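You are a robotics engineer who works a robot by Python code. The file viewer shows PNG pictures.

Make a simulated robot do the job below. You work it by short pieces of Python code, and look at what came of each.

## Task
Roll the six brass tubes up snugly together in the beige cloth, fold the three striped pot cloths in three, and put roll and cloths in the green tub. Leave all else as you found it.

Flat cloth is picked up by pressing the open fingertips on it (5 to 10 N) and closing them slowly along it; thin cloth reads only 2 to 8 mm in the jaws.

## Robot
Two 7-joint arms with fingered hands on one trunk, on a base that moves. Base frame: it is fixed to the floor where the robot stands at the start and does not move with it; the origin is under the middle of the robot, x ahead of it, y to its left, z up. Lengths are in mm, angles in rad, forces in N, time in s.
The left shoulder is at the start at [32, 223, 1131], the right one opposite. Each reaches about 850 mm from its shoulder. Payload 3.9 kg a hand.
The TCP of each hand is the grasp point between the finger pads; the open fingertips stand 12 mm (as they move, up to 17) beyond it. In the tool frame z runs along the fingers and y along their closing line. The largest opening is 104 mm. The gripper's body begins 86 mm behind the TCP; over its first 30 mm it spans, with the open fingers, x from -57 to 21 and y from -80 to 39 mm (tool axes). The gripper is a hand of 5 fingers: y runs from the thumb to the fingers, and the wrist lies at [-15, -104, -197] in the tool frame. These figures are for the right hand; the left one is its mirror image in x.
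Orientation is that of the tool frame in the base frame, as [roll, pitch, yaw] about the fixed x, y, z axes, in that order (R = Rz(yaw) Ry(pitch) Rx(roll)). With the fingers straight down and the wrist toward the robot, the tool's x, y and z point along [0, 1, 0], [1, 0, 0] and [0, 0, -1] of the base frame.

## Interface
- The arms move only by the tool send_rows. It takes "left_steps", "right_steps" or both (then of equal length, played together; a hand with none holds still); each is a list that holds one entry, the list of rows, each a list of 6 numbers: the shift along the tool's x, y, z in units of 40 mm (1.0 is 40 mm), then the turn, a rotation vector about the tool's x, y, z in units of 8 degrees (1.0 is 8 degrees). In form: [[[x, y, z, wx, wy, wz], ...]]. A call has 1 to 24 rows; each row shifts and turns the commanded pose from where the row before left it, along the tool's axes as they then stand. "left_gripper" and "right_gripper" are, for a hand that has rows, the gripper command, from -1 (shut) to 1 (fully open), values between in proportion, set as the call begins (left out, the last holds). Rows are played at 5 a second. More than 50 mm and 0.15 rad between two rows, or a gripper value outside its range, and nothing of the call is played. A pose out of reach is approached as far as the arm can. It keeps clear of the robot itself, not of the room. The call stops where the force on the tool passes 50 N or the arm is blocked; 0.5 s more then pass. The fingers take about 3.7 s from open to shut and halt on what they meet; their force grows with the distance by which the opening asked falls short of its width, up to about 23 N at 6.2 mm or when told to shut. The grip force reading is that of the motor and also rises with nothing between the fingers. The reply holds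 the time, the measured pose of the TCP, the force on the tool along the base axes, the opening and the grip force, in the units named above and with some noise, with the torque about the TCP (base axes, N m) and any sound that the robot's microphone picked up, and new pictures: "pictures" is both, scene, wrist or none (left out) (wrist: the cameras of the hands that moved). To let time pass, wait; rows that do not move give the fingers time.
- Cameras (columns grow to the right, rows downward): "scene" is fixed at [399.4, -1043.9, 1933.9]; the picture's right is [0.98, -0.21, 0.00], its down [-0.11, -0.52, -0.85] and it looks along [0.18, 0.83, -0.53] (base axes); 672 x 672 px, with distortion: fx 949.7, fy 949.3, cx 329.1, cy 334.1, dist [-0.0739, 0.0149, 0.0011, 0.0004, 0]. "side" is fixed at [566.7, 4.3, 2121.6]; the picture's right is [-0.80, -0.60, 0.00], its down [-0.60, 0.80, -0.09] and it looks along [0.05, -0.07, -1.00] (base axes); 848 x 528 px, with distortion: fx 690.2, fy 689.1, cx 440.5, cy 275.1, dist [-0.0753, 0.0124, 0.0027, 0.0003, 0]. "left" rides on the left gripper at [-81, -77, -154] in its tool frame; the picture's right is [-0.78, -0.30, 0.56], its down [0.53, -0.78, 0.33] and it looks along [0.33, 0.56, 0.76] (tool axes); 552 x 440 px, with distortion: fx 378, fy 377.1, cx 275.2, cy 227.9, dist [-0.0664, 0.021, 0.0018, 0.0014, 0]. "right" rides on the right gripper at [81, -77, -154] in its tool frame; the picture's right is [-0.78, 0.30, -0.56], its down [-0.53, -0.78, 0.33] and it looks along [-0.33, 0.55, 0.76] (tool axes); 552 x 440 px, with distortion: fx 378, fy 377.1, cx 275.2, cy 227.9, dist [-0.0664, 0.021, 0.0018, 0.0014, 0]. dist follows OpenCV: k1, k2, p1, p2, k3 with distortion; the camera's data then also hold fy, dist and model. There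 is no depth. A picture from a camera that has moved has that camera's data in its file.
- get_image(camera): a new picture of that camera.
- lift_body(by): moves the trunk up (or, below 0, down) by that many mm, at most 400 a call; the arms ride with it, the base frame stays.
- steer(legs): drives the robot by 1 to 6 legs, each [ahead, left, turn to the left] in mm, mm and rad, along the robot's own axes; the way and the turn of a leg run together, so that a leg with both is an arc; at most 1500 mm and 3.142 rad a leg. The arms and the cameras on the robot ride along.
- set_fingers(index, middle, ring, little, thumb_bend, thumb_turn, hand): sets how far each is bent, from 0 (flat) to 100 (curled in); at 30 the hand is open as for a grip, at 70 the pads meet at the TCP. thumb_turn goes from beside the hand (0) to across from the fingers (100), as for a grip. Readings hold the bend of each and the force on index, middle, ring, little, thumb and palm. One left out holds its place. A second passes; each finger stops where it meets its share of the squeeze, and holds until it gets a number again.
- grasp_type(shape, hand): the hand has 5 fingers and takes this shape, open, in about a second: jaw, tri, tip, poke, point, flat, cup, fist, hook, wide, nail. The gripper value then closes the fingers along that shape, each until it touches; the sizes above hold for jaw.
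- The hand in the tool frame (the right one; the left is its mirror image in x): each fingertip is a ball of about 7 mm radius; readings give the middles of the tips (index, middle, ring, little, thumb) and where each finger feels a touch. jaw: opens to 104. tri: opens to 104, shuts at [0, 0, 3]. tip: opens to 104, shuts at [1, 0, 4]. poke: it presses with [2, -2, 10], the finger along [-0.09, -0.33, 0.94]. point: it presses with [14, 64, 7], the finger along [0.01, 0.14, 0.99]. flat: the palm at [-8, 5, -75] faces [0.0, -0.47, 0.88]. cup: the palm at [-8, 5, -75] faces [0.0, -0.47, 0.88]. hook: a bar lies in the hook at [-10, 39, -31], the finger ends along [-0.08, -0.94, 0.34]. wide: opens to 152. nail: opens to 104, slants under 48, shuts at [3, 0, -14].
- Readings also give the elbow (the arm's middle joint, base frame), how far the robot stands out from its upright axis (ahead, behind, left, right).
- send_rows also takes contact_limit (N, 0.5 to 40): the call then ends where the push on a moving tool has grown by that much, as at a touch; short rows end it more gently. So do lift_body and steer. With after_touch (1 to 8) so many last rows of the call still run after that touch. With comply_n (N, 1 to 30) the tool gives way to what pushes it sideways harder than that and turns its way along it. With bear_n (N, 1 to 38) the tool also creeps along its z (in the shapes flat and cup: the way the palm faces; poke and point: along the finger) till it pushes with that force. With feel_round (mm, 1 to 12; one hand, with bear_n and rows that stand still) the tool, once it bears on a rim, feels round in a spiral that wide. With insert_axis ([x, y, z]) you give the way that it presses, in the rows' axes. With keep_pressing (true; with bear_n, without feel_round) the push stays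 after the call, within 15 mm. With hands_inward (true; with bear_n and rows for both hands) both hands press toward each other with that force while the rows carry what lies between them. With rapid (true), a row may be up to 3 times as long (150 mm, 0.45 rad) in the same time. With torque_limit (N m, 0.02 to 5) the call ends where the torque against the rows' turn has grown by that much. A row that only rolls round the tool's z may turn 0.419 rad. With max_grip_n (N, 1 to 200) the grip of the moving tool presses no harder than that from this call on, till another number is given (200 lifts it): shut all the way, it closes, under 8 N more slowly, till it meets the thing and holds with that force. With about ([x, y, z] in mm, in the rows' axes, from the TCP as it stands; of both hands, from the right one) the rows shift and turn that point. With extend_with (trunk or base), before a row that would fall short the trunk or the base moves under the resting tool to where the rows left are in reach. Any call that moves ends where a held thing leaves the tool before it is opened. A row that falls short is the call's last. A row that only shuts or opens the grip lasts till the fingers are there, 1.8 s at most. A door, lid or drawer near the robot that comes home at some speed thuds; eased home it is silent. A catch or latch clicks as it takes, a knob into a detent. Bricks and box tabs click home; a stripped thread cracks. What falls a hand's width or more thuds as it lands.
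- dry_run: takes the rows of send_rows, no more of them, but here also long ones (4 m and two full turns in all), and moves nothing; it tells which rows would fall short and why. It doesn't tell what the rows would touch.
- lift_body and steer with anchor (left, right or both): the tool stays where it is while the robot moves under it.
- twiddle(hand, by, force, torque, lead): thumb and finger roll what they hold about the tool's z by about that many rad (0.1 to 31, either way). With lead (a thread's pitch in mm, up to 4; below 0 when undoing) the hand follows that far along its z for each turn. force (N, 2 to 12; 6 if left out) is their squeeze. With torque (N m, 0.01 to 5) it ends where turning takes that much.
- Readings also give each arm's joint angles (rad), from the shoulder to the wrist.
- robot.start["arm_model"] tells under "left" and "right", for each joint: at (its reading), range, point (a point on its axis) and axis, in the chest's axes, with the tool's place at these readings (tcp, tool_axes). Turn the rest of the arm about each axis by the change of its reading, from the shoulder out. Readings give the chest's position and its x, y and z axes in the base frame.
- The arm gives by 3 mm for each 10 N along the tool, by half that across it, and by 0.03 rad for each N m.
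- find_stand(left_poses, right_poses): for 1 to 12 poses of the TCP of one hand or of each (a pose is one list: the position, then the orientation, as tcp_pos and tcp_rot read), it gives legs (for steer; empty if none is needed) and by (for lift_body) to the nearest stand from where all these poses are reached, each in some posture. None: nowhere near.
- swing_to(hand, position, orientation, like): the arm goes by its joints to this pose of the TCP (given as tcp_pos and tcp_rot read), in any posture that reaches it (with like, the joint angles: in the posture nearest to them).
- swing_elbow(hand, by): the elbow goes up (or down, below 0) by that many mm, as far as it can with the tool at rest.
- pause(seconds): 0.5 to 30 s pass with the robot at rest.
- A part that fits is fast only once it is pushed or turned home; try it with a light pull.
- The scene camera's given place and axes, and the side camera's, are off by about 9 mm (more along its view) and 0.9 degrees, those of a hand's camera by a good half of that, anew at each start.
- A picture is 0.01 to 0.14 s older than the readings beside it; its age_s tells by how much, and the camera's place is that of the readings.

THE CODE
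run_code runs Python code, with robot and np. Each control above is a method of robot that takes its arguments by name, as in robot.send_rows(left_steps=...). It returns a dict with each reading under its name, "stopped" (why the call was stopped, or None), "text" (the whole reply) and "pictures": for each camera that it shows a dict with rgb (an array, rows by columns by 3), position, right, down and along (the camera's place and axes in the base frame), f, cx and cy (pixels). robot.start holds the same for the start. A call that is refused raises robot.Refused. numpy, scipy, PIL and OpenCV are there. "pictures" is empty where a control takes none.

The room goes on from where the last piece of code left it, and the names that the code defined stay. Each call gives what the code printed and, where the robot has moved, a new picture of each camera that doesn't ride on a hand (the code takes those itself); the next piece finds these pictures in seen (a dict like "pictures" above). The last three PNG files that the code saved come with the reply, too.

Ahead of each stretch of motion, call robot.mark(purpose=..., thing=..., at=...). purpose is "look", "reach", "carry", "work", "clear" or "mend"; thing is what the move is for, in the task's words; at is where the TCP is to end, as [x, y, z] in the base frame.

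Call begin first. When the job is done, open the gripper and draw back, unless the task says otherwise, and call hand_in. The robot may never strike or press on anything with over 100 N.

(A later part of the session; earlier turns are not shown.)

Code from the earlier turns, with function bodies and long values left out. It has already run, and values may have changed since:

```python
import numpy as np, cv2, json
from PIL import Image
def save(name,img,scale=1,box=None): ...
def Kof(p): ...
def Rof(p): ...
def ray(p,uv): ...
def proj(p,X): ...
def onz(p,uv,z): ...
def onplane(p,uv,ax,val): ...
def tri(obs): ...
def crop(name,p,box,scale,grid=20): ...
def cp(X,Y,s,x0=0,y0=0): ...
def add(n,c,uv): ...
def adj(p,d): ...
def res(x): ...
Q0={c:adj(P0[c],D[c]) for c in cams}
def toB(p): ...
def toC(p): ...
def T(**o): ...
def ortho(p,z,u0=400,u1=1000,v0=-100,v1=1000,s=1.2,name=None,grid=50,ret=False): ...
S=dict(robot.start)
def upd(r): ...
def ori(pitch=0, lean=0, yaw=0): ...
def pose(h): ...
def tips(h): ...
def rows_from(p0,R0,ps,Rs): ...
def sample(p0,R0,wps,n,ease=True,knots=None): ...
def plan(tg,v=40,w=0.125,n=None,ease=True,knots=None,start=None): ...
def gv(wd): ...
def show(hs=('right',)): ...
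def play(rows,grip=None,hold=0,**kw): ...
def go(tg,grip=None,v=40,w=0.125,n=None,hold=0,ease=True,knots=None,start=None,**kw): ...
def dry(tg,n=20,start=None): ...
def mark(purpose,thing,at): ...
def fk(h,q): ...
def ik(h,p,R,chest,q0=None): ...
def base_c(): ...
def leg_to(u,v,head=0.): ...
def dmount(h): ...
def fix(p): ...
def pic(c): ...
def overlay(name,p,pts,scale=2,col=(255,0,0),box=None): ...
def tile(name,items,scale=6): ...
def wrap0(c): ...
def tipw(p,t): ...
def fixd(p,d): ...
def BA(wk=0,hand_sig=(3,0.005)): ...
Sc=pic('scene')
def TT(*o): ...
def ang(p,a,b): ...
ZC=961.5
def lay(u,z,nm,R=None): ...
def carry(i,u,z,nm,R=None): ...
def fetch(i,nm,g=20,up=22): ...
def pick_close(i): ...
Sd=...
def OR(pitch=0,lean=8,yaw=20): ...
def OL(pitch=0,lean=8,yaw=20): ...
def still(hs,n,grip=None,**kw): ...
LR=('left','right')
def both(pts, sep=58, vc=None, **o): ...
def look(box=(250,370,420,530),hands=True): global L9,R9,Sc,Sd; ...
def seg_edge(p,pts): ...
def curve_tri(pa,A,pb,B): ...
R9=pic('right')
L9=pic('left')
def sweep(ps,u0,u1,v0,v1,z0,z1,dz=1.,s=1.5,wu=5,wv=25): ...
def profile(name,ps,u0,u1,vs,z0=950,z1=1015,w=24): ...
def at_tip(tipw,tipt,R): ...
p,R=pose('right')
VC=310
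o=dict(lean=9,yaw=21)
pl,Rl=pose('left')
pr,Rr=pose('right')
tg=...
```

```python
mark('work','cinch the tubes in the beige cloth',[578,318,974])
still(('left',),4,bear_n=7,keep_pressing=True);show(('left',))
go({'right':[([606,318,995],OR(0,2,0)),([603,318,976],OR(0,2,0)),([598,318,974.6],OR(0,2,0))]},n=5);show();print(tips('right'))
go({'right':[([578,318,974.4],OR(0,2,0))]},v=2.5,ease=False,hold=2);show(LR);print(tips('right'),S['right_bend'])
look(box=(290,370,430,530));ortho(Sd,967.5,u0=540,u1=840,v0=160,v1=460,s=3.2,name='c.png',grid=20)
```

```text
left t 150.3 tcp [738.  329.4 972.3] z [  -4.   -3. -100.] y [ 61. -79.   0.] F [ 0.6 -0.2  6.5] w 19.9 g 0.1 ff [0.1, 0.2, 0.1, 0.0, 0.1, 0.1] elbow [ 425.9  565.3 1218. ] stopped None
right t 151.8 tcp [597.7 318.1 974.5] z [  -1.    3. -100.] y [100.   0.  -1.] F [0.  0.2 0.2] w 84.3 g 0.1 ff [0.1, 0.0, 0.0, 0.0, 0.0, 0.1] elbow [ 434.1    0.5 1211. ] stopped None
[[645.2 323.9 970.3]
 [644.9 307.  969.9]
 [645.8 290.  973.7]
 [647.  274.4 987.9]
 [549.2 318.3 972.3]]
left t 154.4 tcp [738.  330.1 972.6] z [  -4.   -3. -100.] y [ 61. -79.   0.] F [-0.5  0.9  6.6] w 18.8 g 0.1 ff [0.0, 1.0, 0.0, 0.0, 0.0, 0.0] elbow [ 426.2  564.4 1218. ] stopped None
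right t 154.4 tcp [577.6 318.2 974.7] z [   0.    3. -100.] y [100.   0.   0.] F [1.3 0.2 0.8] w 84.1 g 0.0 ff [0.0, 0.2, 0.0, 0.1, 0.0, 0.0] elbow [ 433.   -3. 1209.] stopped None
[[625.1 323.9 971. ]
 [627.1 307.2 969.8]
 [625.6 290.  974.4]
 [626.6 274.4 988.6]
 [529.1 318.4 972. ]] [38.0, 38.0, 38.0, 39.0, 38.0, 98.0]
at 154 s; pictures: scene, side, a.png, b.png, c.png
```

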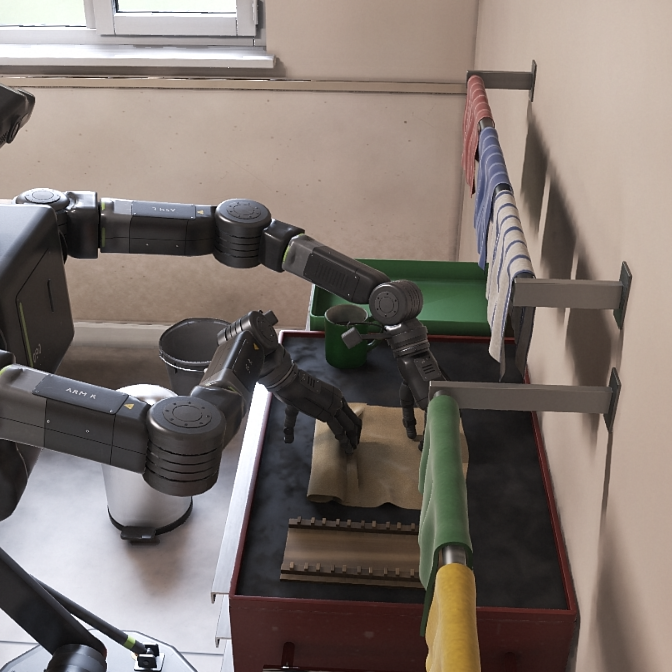

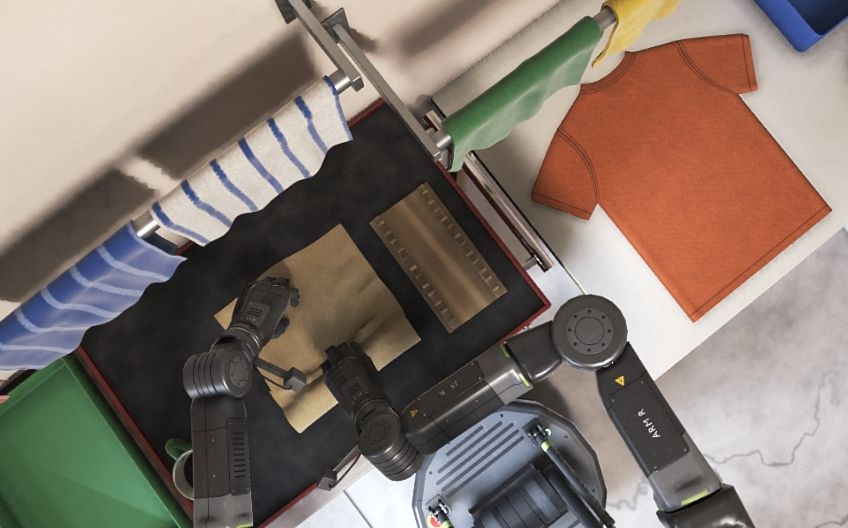

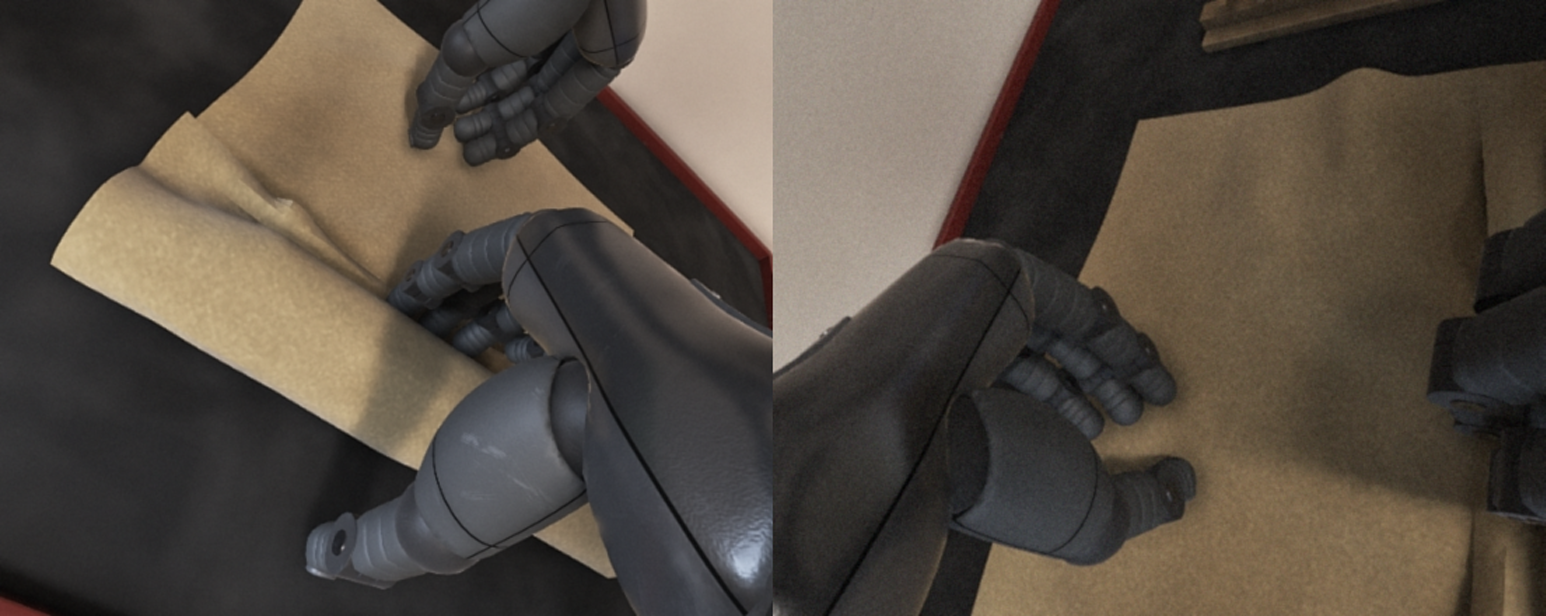

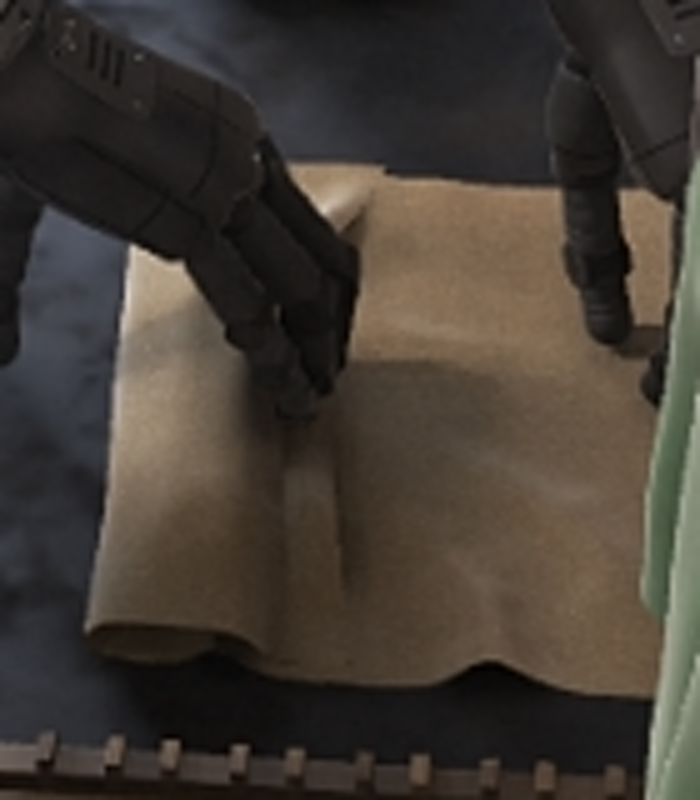

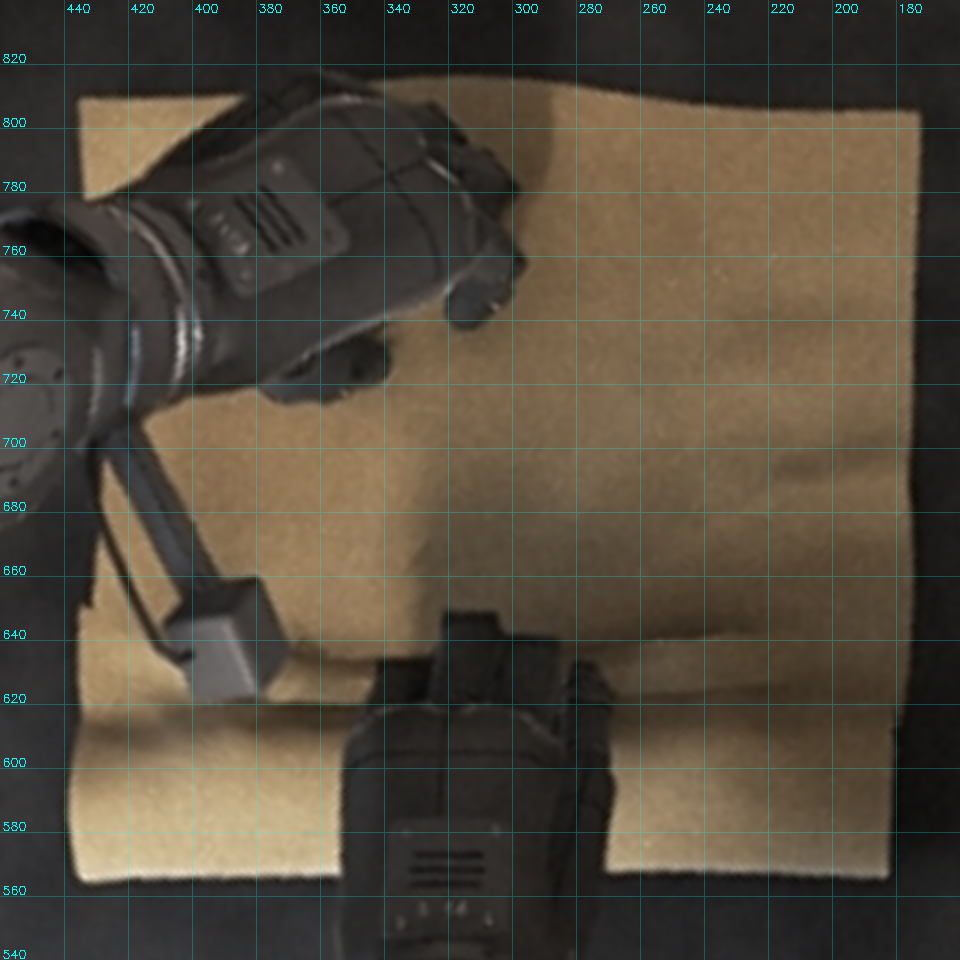

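```python
go({'right':[([563,318,974.4],OR(0,2,0))]},v=2.5,ease=False,hold=2,contact_limit=6);show(LR);print(tips('right'),S['right_bend'])
look(box=(270,370,410,530));ortho(Sd,967.5,u0=520,u1=820,v0=160,v1=460,s=3.2,name='c.png',grid=20)
```

```text
left t 156.5 tcp [737.7 329.7 972.5] z [  -4.   -3. -100.] y [ 61. -79.  -0.] F [-1.6  0.5  6.5] w 19.1 g 0.2 ff [0.0, 1.0, 0.0, 0.1, 0.0, 0.0] elbow [ 425.9  565.3 1218. ] stopped None
right t 156.5 tcp [565.6 317.8 977. ] z [   1.    3. -100.] y [100.  -0.   1.] F [4.8 0.1 4.1] w 83.4 g 0.1 ff [0.2, 0.1, 0.0, 0.0, 0.0, 0.0] elbow [ 432.3   -4.2 1208. ] stopped None
[[615.4 324.1 973.9]
 [612.9 306.8 973.2]
 [613.5 289.5 977.1]
 [614.4 273.9 991.3]
 [517.1 318.2 973.9]] [38.0, 38.0, 38.0, 39.0, 38.0, 98.0]
at 157 s; pictures: scene, side, a.png, b.png, c.png
```

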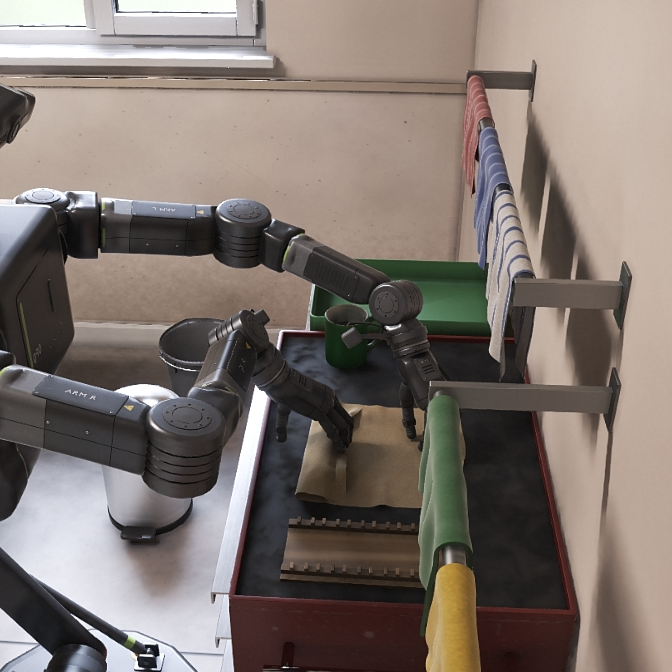

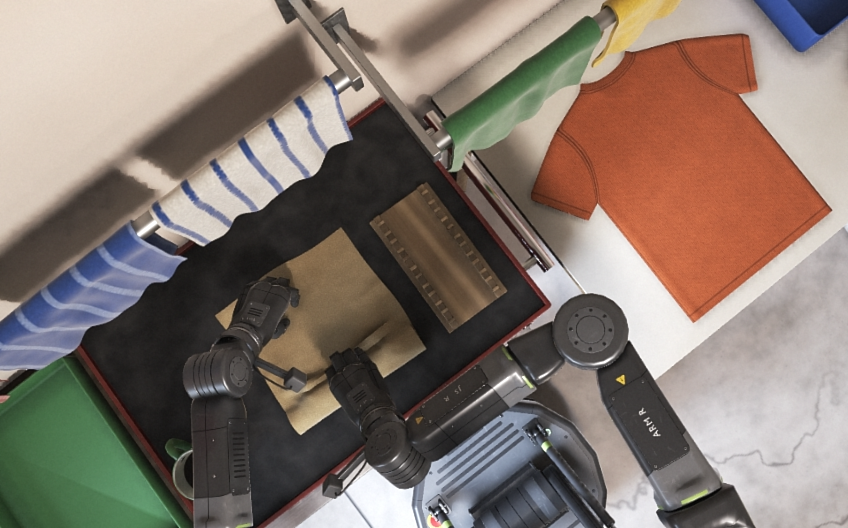

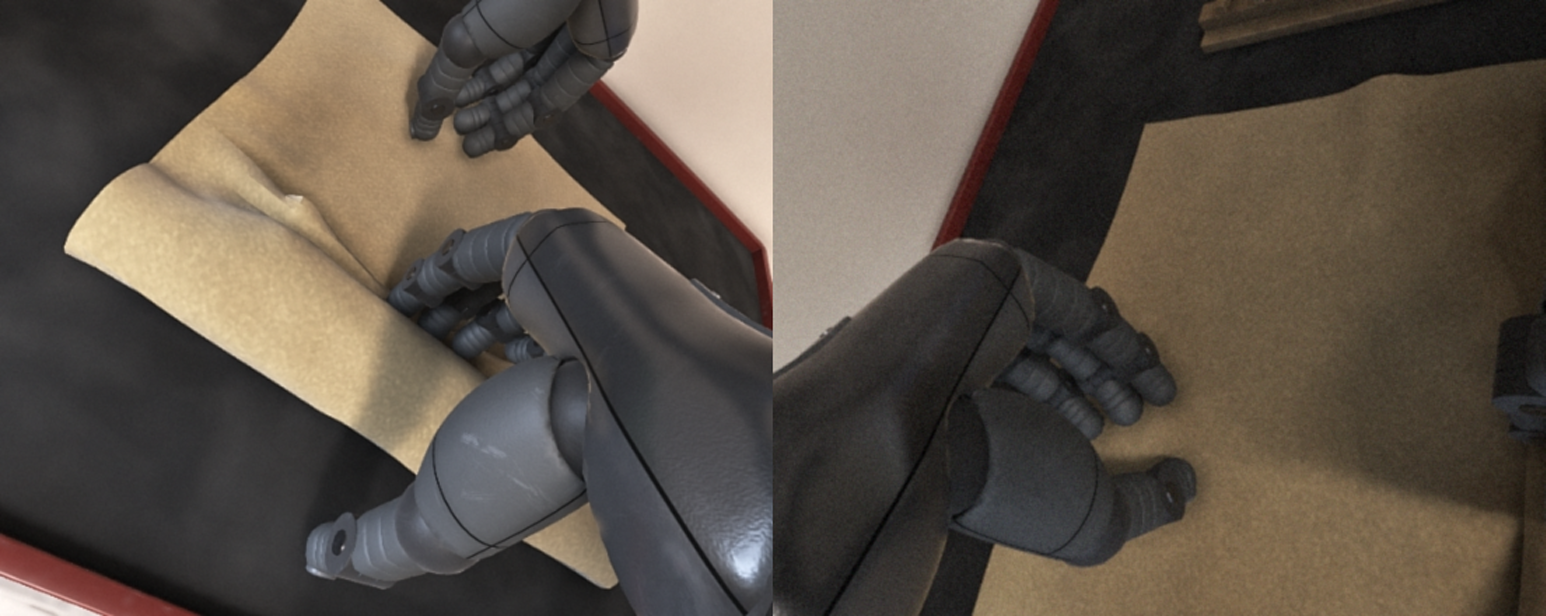

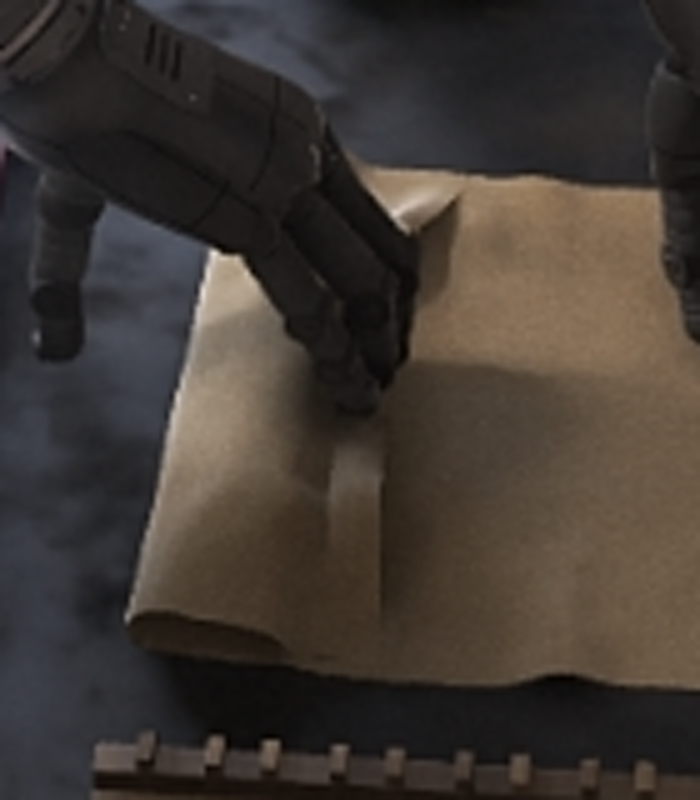

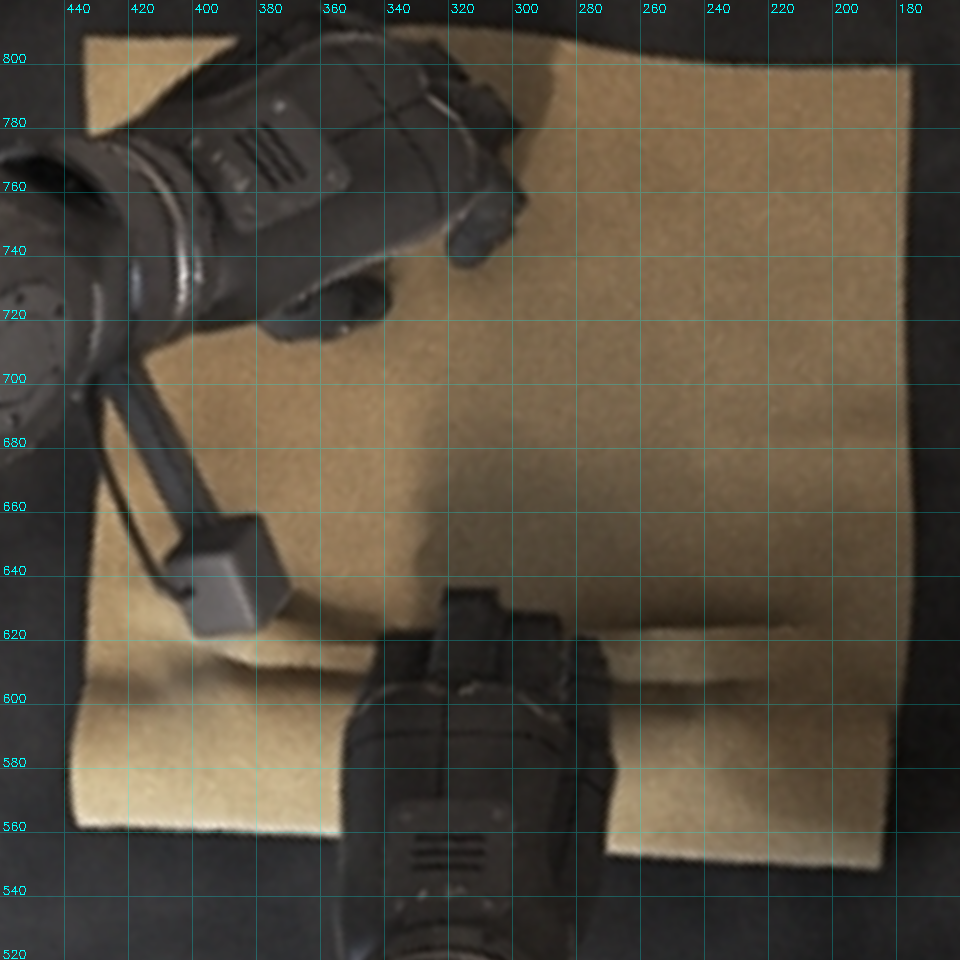

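```python
profile('a.png',[R9,Sd],530,690,[365,385],w=20)
crop('b.png',R9,(20,60,440,440),3,grid=0)
crop('c.png',Sc,(285,400,375,520),9,grid=0)
```

```text
at 157 s; pictures: a.png, b.png, c.png
```

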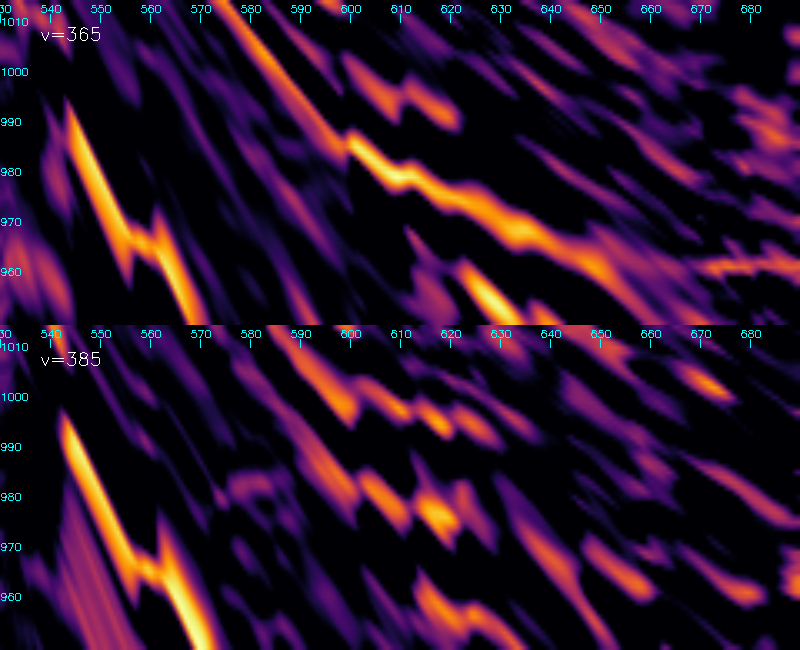

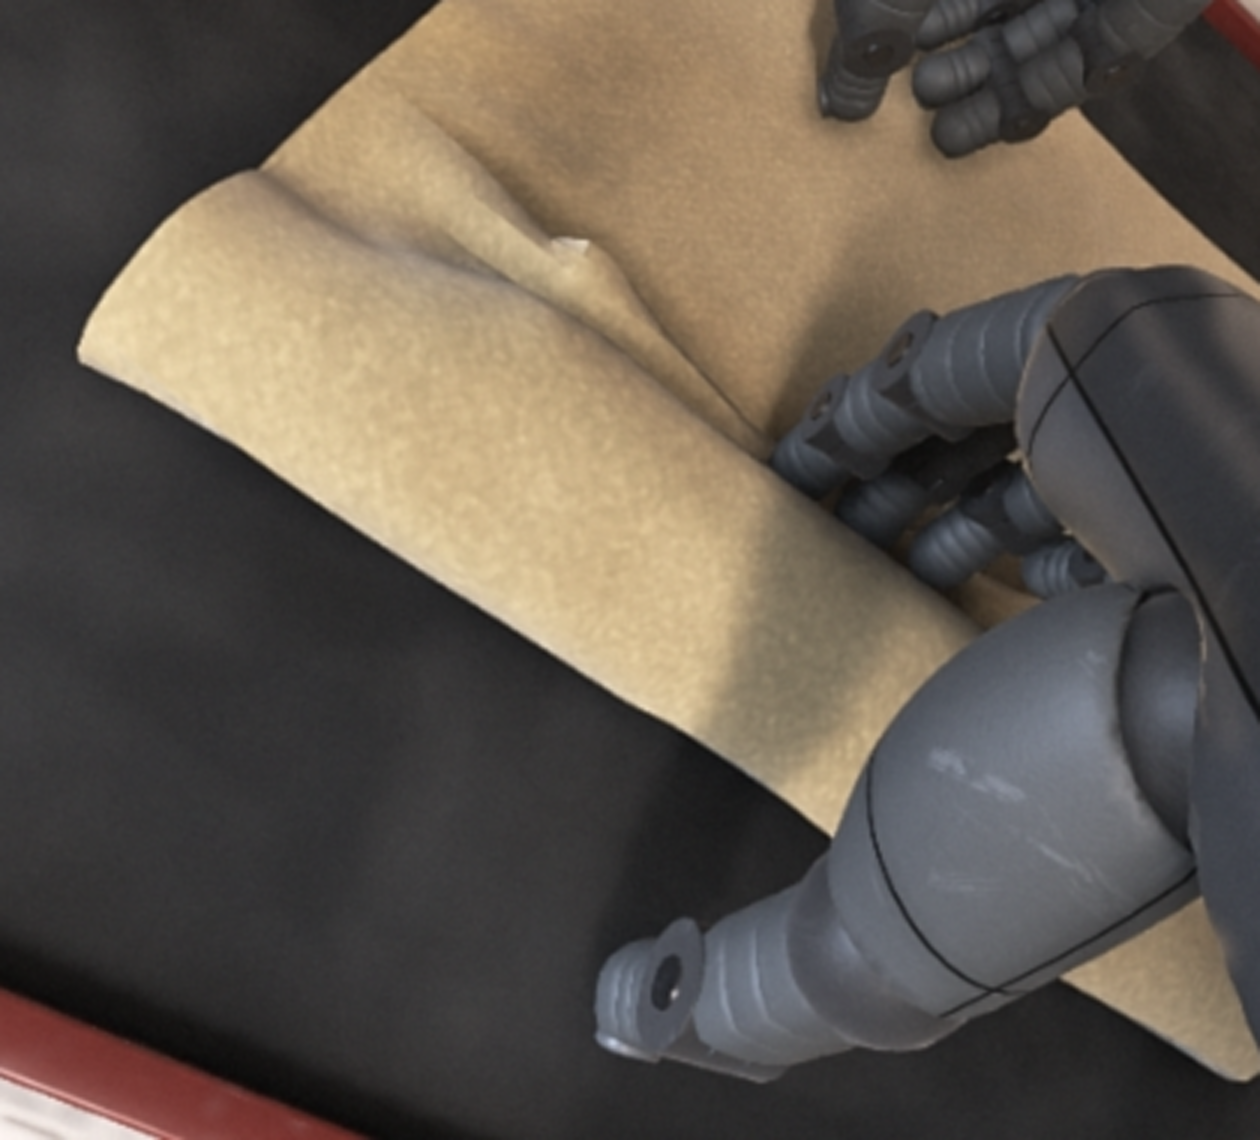

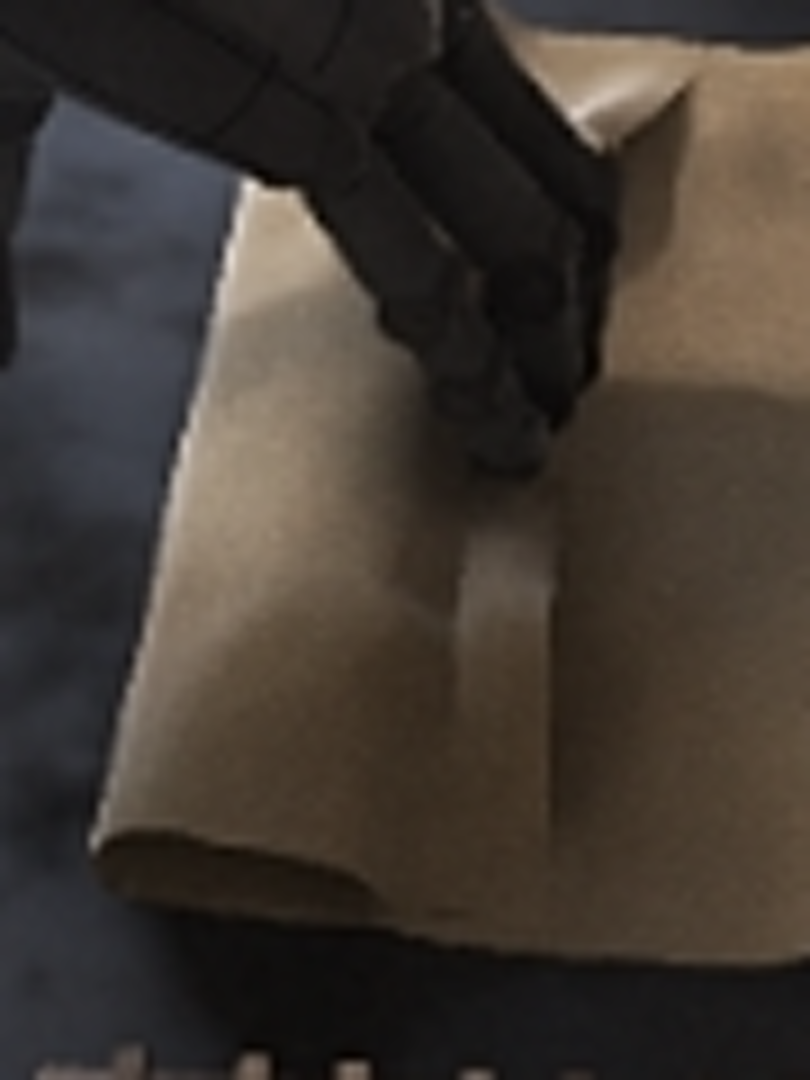

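```python
VC=308
o=dict(lean=1,yaw=19)
mark('reach','far hem of the beige cloth',[783,VC-80,975])
pl,Rl=pose('left');pr,Rr=pose('right')
go({'right':[(pr+[9,0,3],Rr),(pr+[14,0,38],Rr)]},n=4)
tg={'left':[(pl+[0,0,22],Rl),([765,380,1010],OL(0,2,35)),([790,VC+84,1000],OL(0,**o)),([790,VC+80,988],OL(0,**o))],
    'right':[([600,300,1028],OR(0,2,3)),([690,245,1028],OR(0,1,12)),([778,VC-80,1002],OR(0,**o)),([780,VC-80,988],OR(0,**o))]}
dry(tg)
go(tg,grip={'left':28,'right':28},knots=[0,.18,.5,.88,1],v=35);show(LR);print(tips('left'),tips('right'))
look(box=(270,370,410,530));ortho(Sd,ZC,u0=520,u1=860,v0=150,v1=470,s=3,name='c.png',grid=20)
```

```text
every row is in reach
left fingertips at the last pose, as now bent (base frame): [[876.0, 146.0, 980.0], [885.0, 160.0, 980.0], [895.0, 172.0, 984.0], [906.0, 184.0, 995.0], [850.0, 170.0, 981.0]]
right fingertips at the last pose, as now bent (base frame): [[860.0, 17.0, 984.0], [861.0, 0.0, 983.0], [862.0, -17.0, 987.0], [864.0, -32.0, 1002.0], [764.0, 6.0, 984.0]]
left t 161.5 tcp [790.  387.8 984.3] z [  -1.   -1. -100.] y [ 94. -33.  -0.] F [0.  0.2 0.5] w 26.2 g 0.1 ff [0.0, 0.0, 0.0, 0.0, 0.0, 0.1] elbow [ 428.3  568.1 1248. ] stopped None
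right t 161.5 tcp [780.9 227.9 987. ] z [  -1.    1. -100.] y [95. 32. -1.] F [-0.1  0.3  0.1] w 27.4 g 0.1 ff [0.0, 0.1, 0.0, 0.0, 0.1, 0.0] elbow [ 435.1    8.  1212. ] stopped None
[[808.5 375.3 979.6]
 [814.4 390.5 980.4]
 [819.2 406.9 984. ]
 [825.8 420.2 995.6]
 [768.9 395.4 981.1]] [[798.3 241.1 982.8]
 [804.6 223.9 983.3]
 [811.1 208.5 986.5]
 [817.  195.1 997.9]
 [759.8 221.3 984.4]]
at 162 s; pictures: scene, side, a.png, b.png, c.png
```

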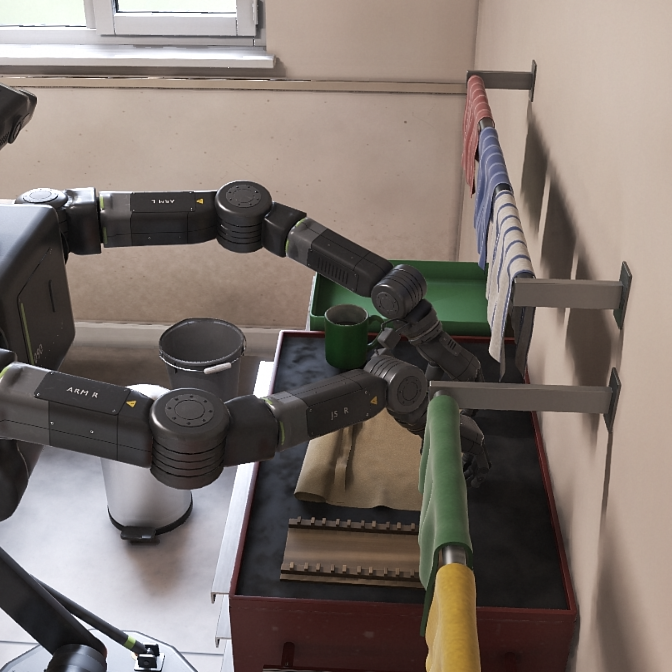

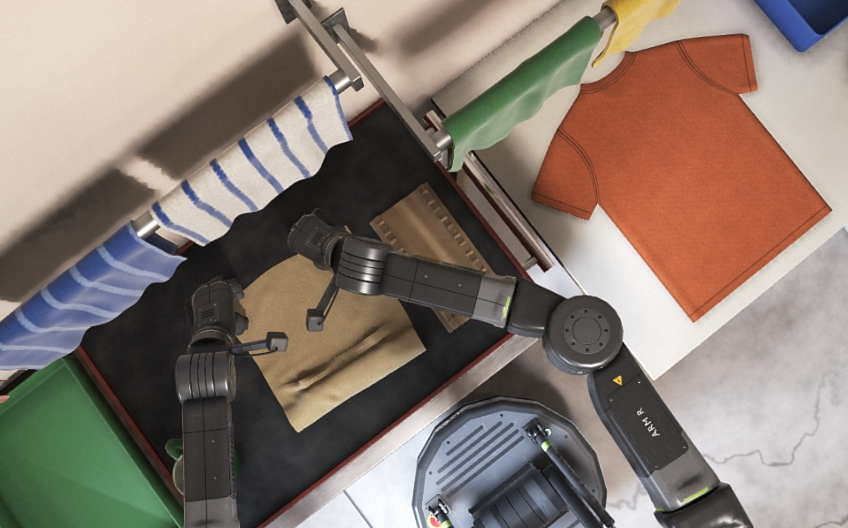

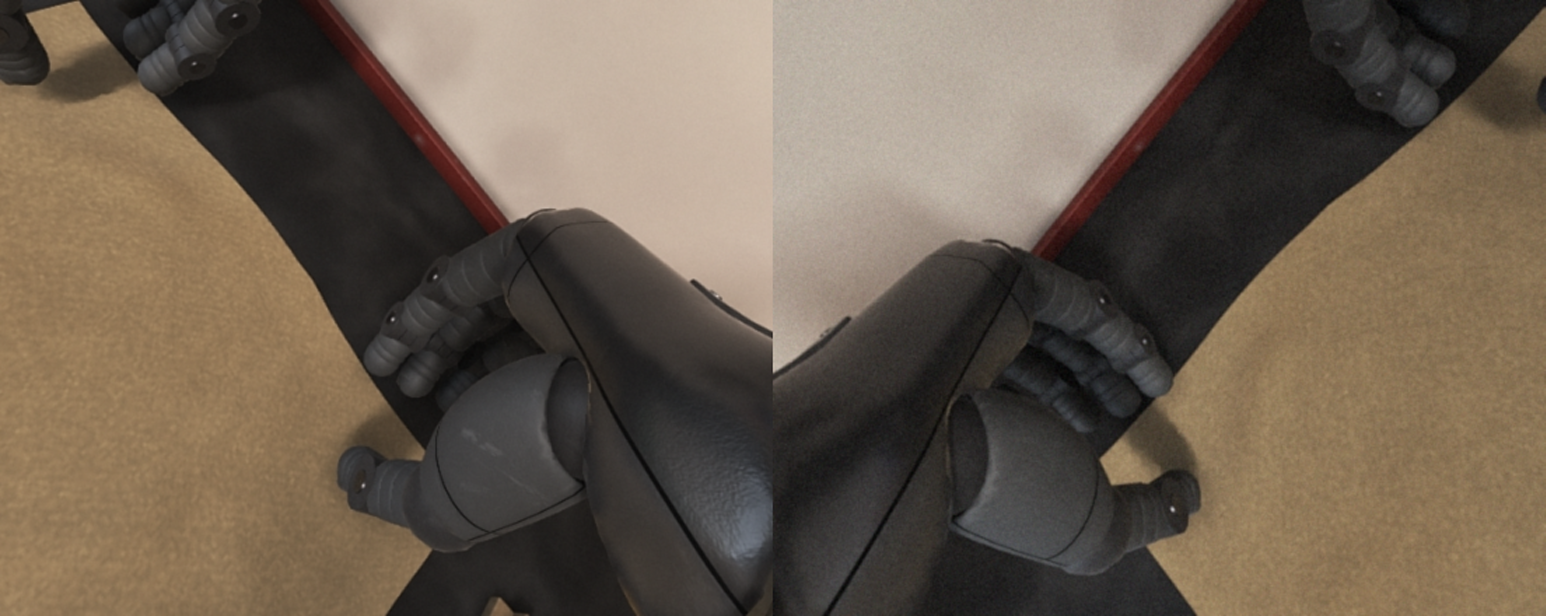

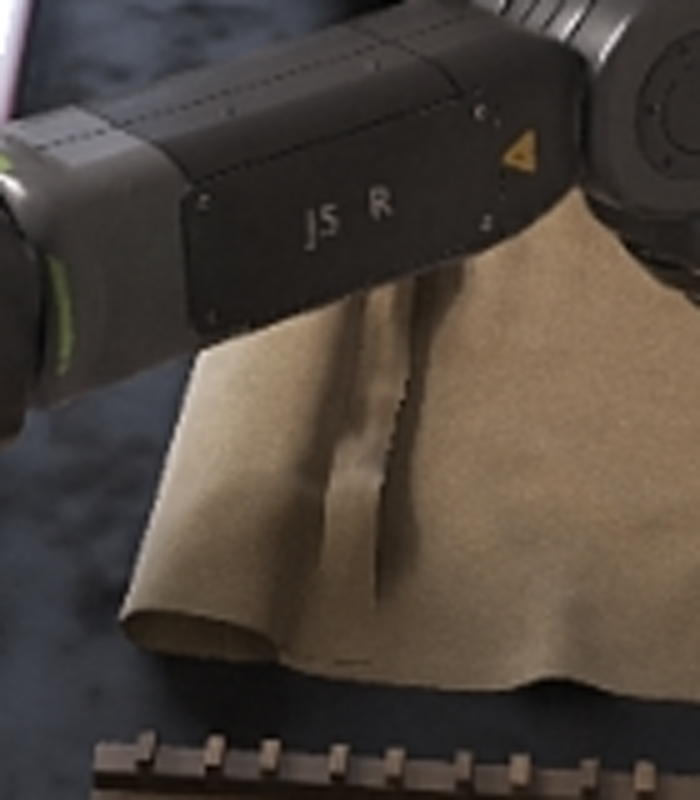

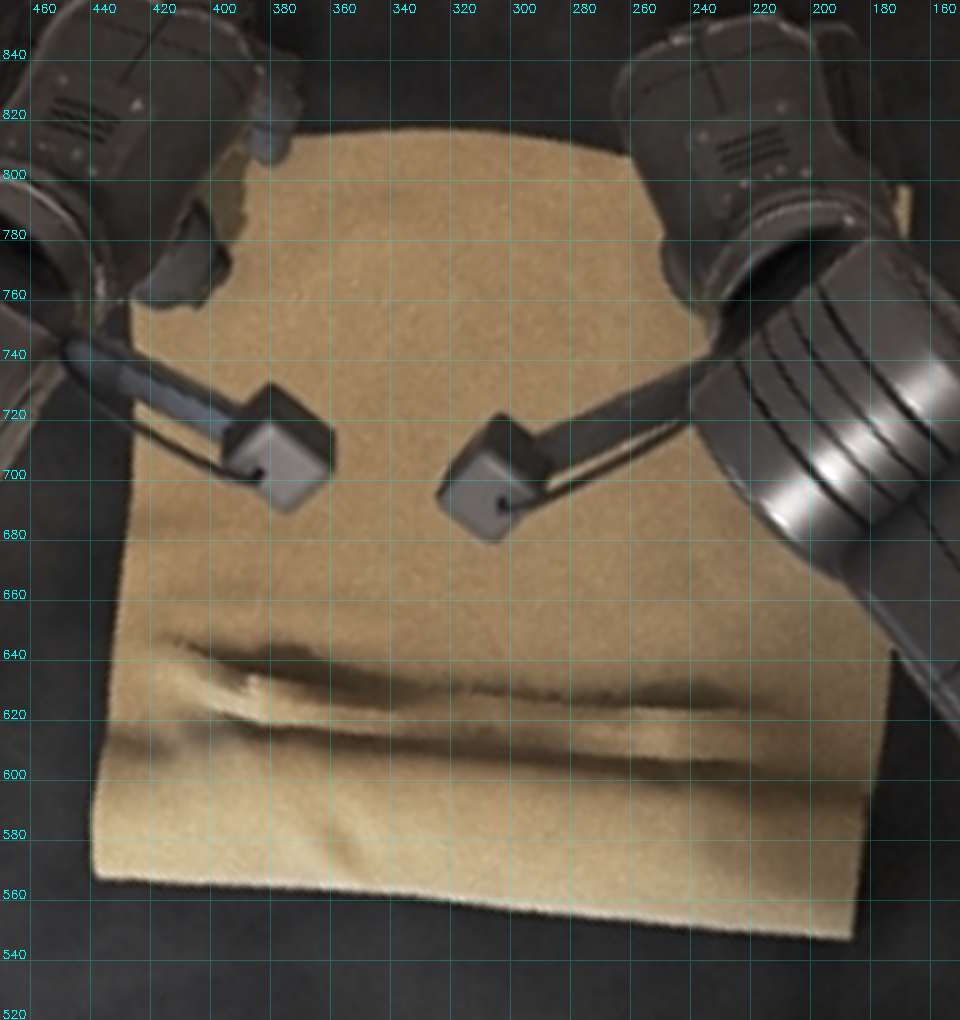

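```python
show(LR)
```

```text
left t 161.5 tcp [790.  387.8 984.3] z [  -1.   -1. -100.] y [ 94. -33.  -0.] F [0.  0.2 0.5] w 26.2 g 0.1 ff [0.0, 0.0, 0.0, 0.0, 0.0, 0.1] elbow [ 428.3  568.1 1248. ] stopped None
right t 161.5 tcp [780.9 227.9 987. ] z [  -1.    1. -100.] y [95. 32. -1.] F [-0.1  0.3  0.1] w 27.4 g 0.1 ff [0.0, 0.1, 0.0, 0.0, 0.1, 0.0] elbow [ 435.1    8.  1212. ] stopped None
at 162 s; pictures: none, as the robot has not moved
```

```python
look()
Image.fromarray(np.hstack([cv2.resize(Sc['rgb'],(800,800)),cv2.resize(Sd['rgb'],(1285,800))])).save('c.png')
print(robot.start['arm_model'].keys()); print([k for k in S.keys()])
```

```text
dict_keys(['left', 'right'])
['stopped', 'text', 't', 'left_tcp_pos', 'left_tcp_rot', 'left_ft_force', 'left_torque', 'left_width', 'left_grasp_force', 'left_shape', 'left_bend', 'left_finger forces', 'left_fingertips', 'left_joint angles', 'left_elbow', 'right_tcp_pos', 'right_tcp_rot', 'right_ft_force', 'right_torque', 'right_width', 'right_grasp_force', 'right_shape', 'right_bend', 'right_finger forces', 'right_fingertips', 'right_joint angles', 'right_elbow', 'trunk travel left (down, up)', 'robot x, y, heading', 'stands out', 'chest position', 'chest axes', 'pictures', 'arm_model', "right joints allow a turn about the tool's z of", 'right_touch', 'stopped in row 5 (right hand)', 'left_mean force', 'right_mean force', 'stopped in row 13 (right hand)', 'stopped in row 6 (right hand)', "left joints allow a turn about the tool's z of", 'left_touch', 'stopped in row 9 (right hand)', 'left_still pressing with']
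at 162 s; pictures: a.png, b.png
```

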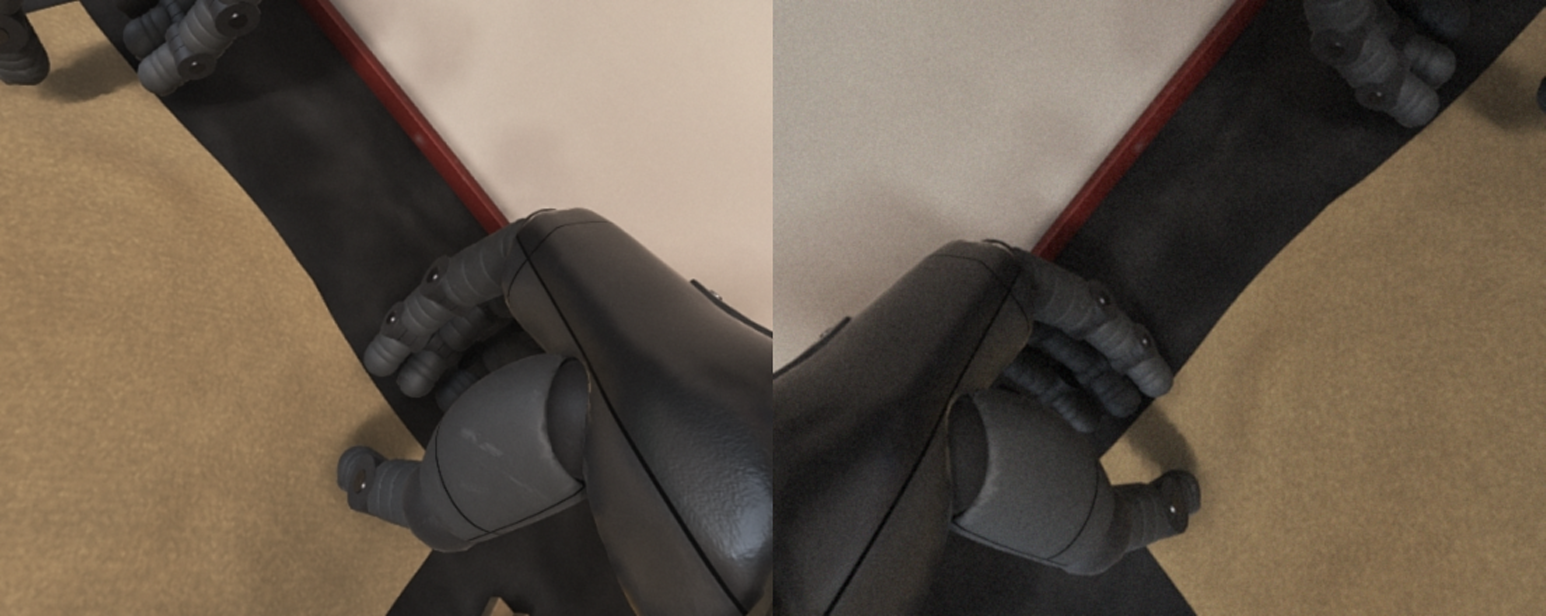

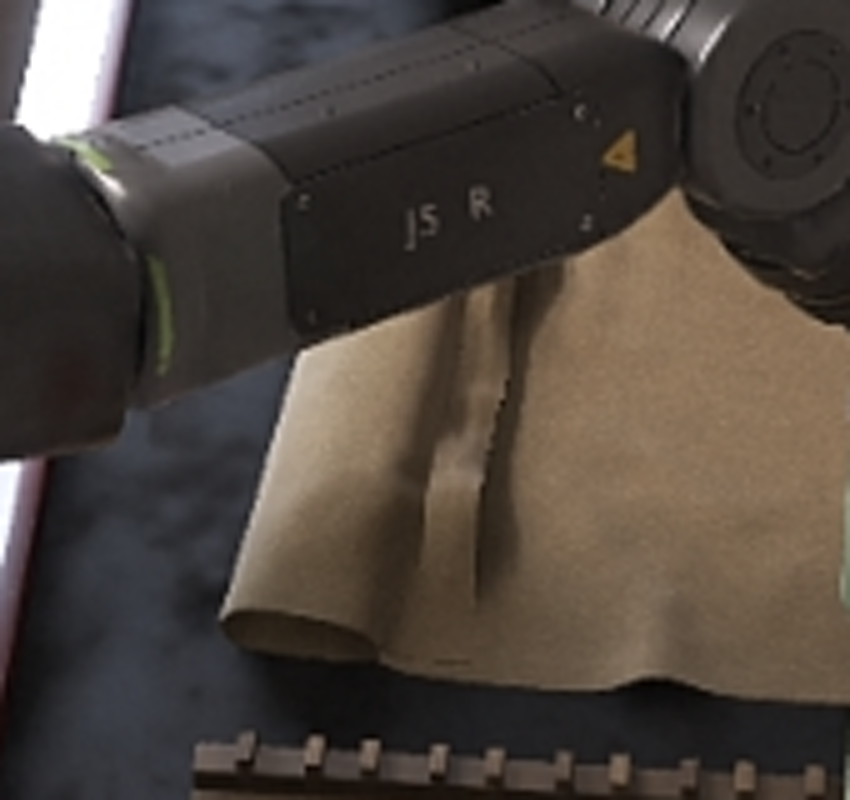

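View c.png

```text
The path c.png is not an absolute path, it should start with `/`. Maybe you meant /c.png?
```

```python
import os;print(os.getcwd())
Image.fromarray(np.hstack([cv2.resize(Sc['rgb'],(800,800)),cv2.resize(Sd['rgb'],(1285,800))])).save('a.png')
Image.fromarray(np.hstack([cv2.resize(Q0['scene']['rgb'],(800,800)),cv2.resize(Q0['side']['rgb'],(1285,800))])).save('b.png')
print(tips('left'));print(tips('right'))
```

```text
/workdir/runs/start0
[[808.5 375.3 979.6]
 [814.4 390.5 980.4]
 [819.2 406.9 984. ]
 [825.8 420.2 995.6]
 [768.9 395.4 981.1]]
[[798.3 241.1 982.8]
 [804.6 223.9 983.3]
 [811.1 208.5 986.5]
 [817.  195.1 997.9]
 [759.8 221.3 984.4]]
at 162 s; pictures: none, as the robot has not moved
```

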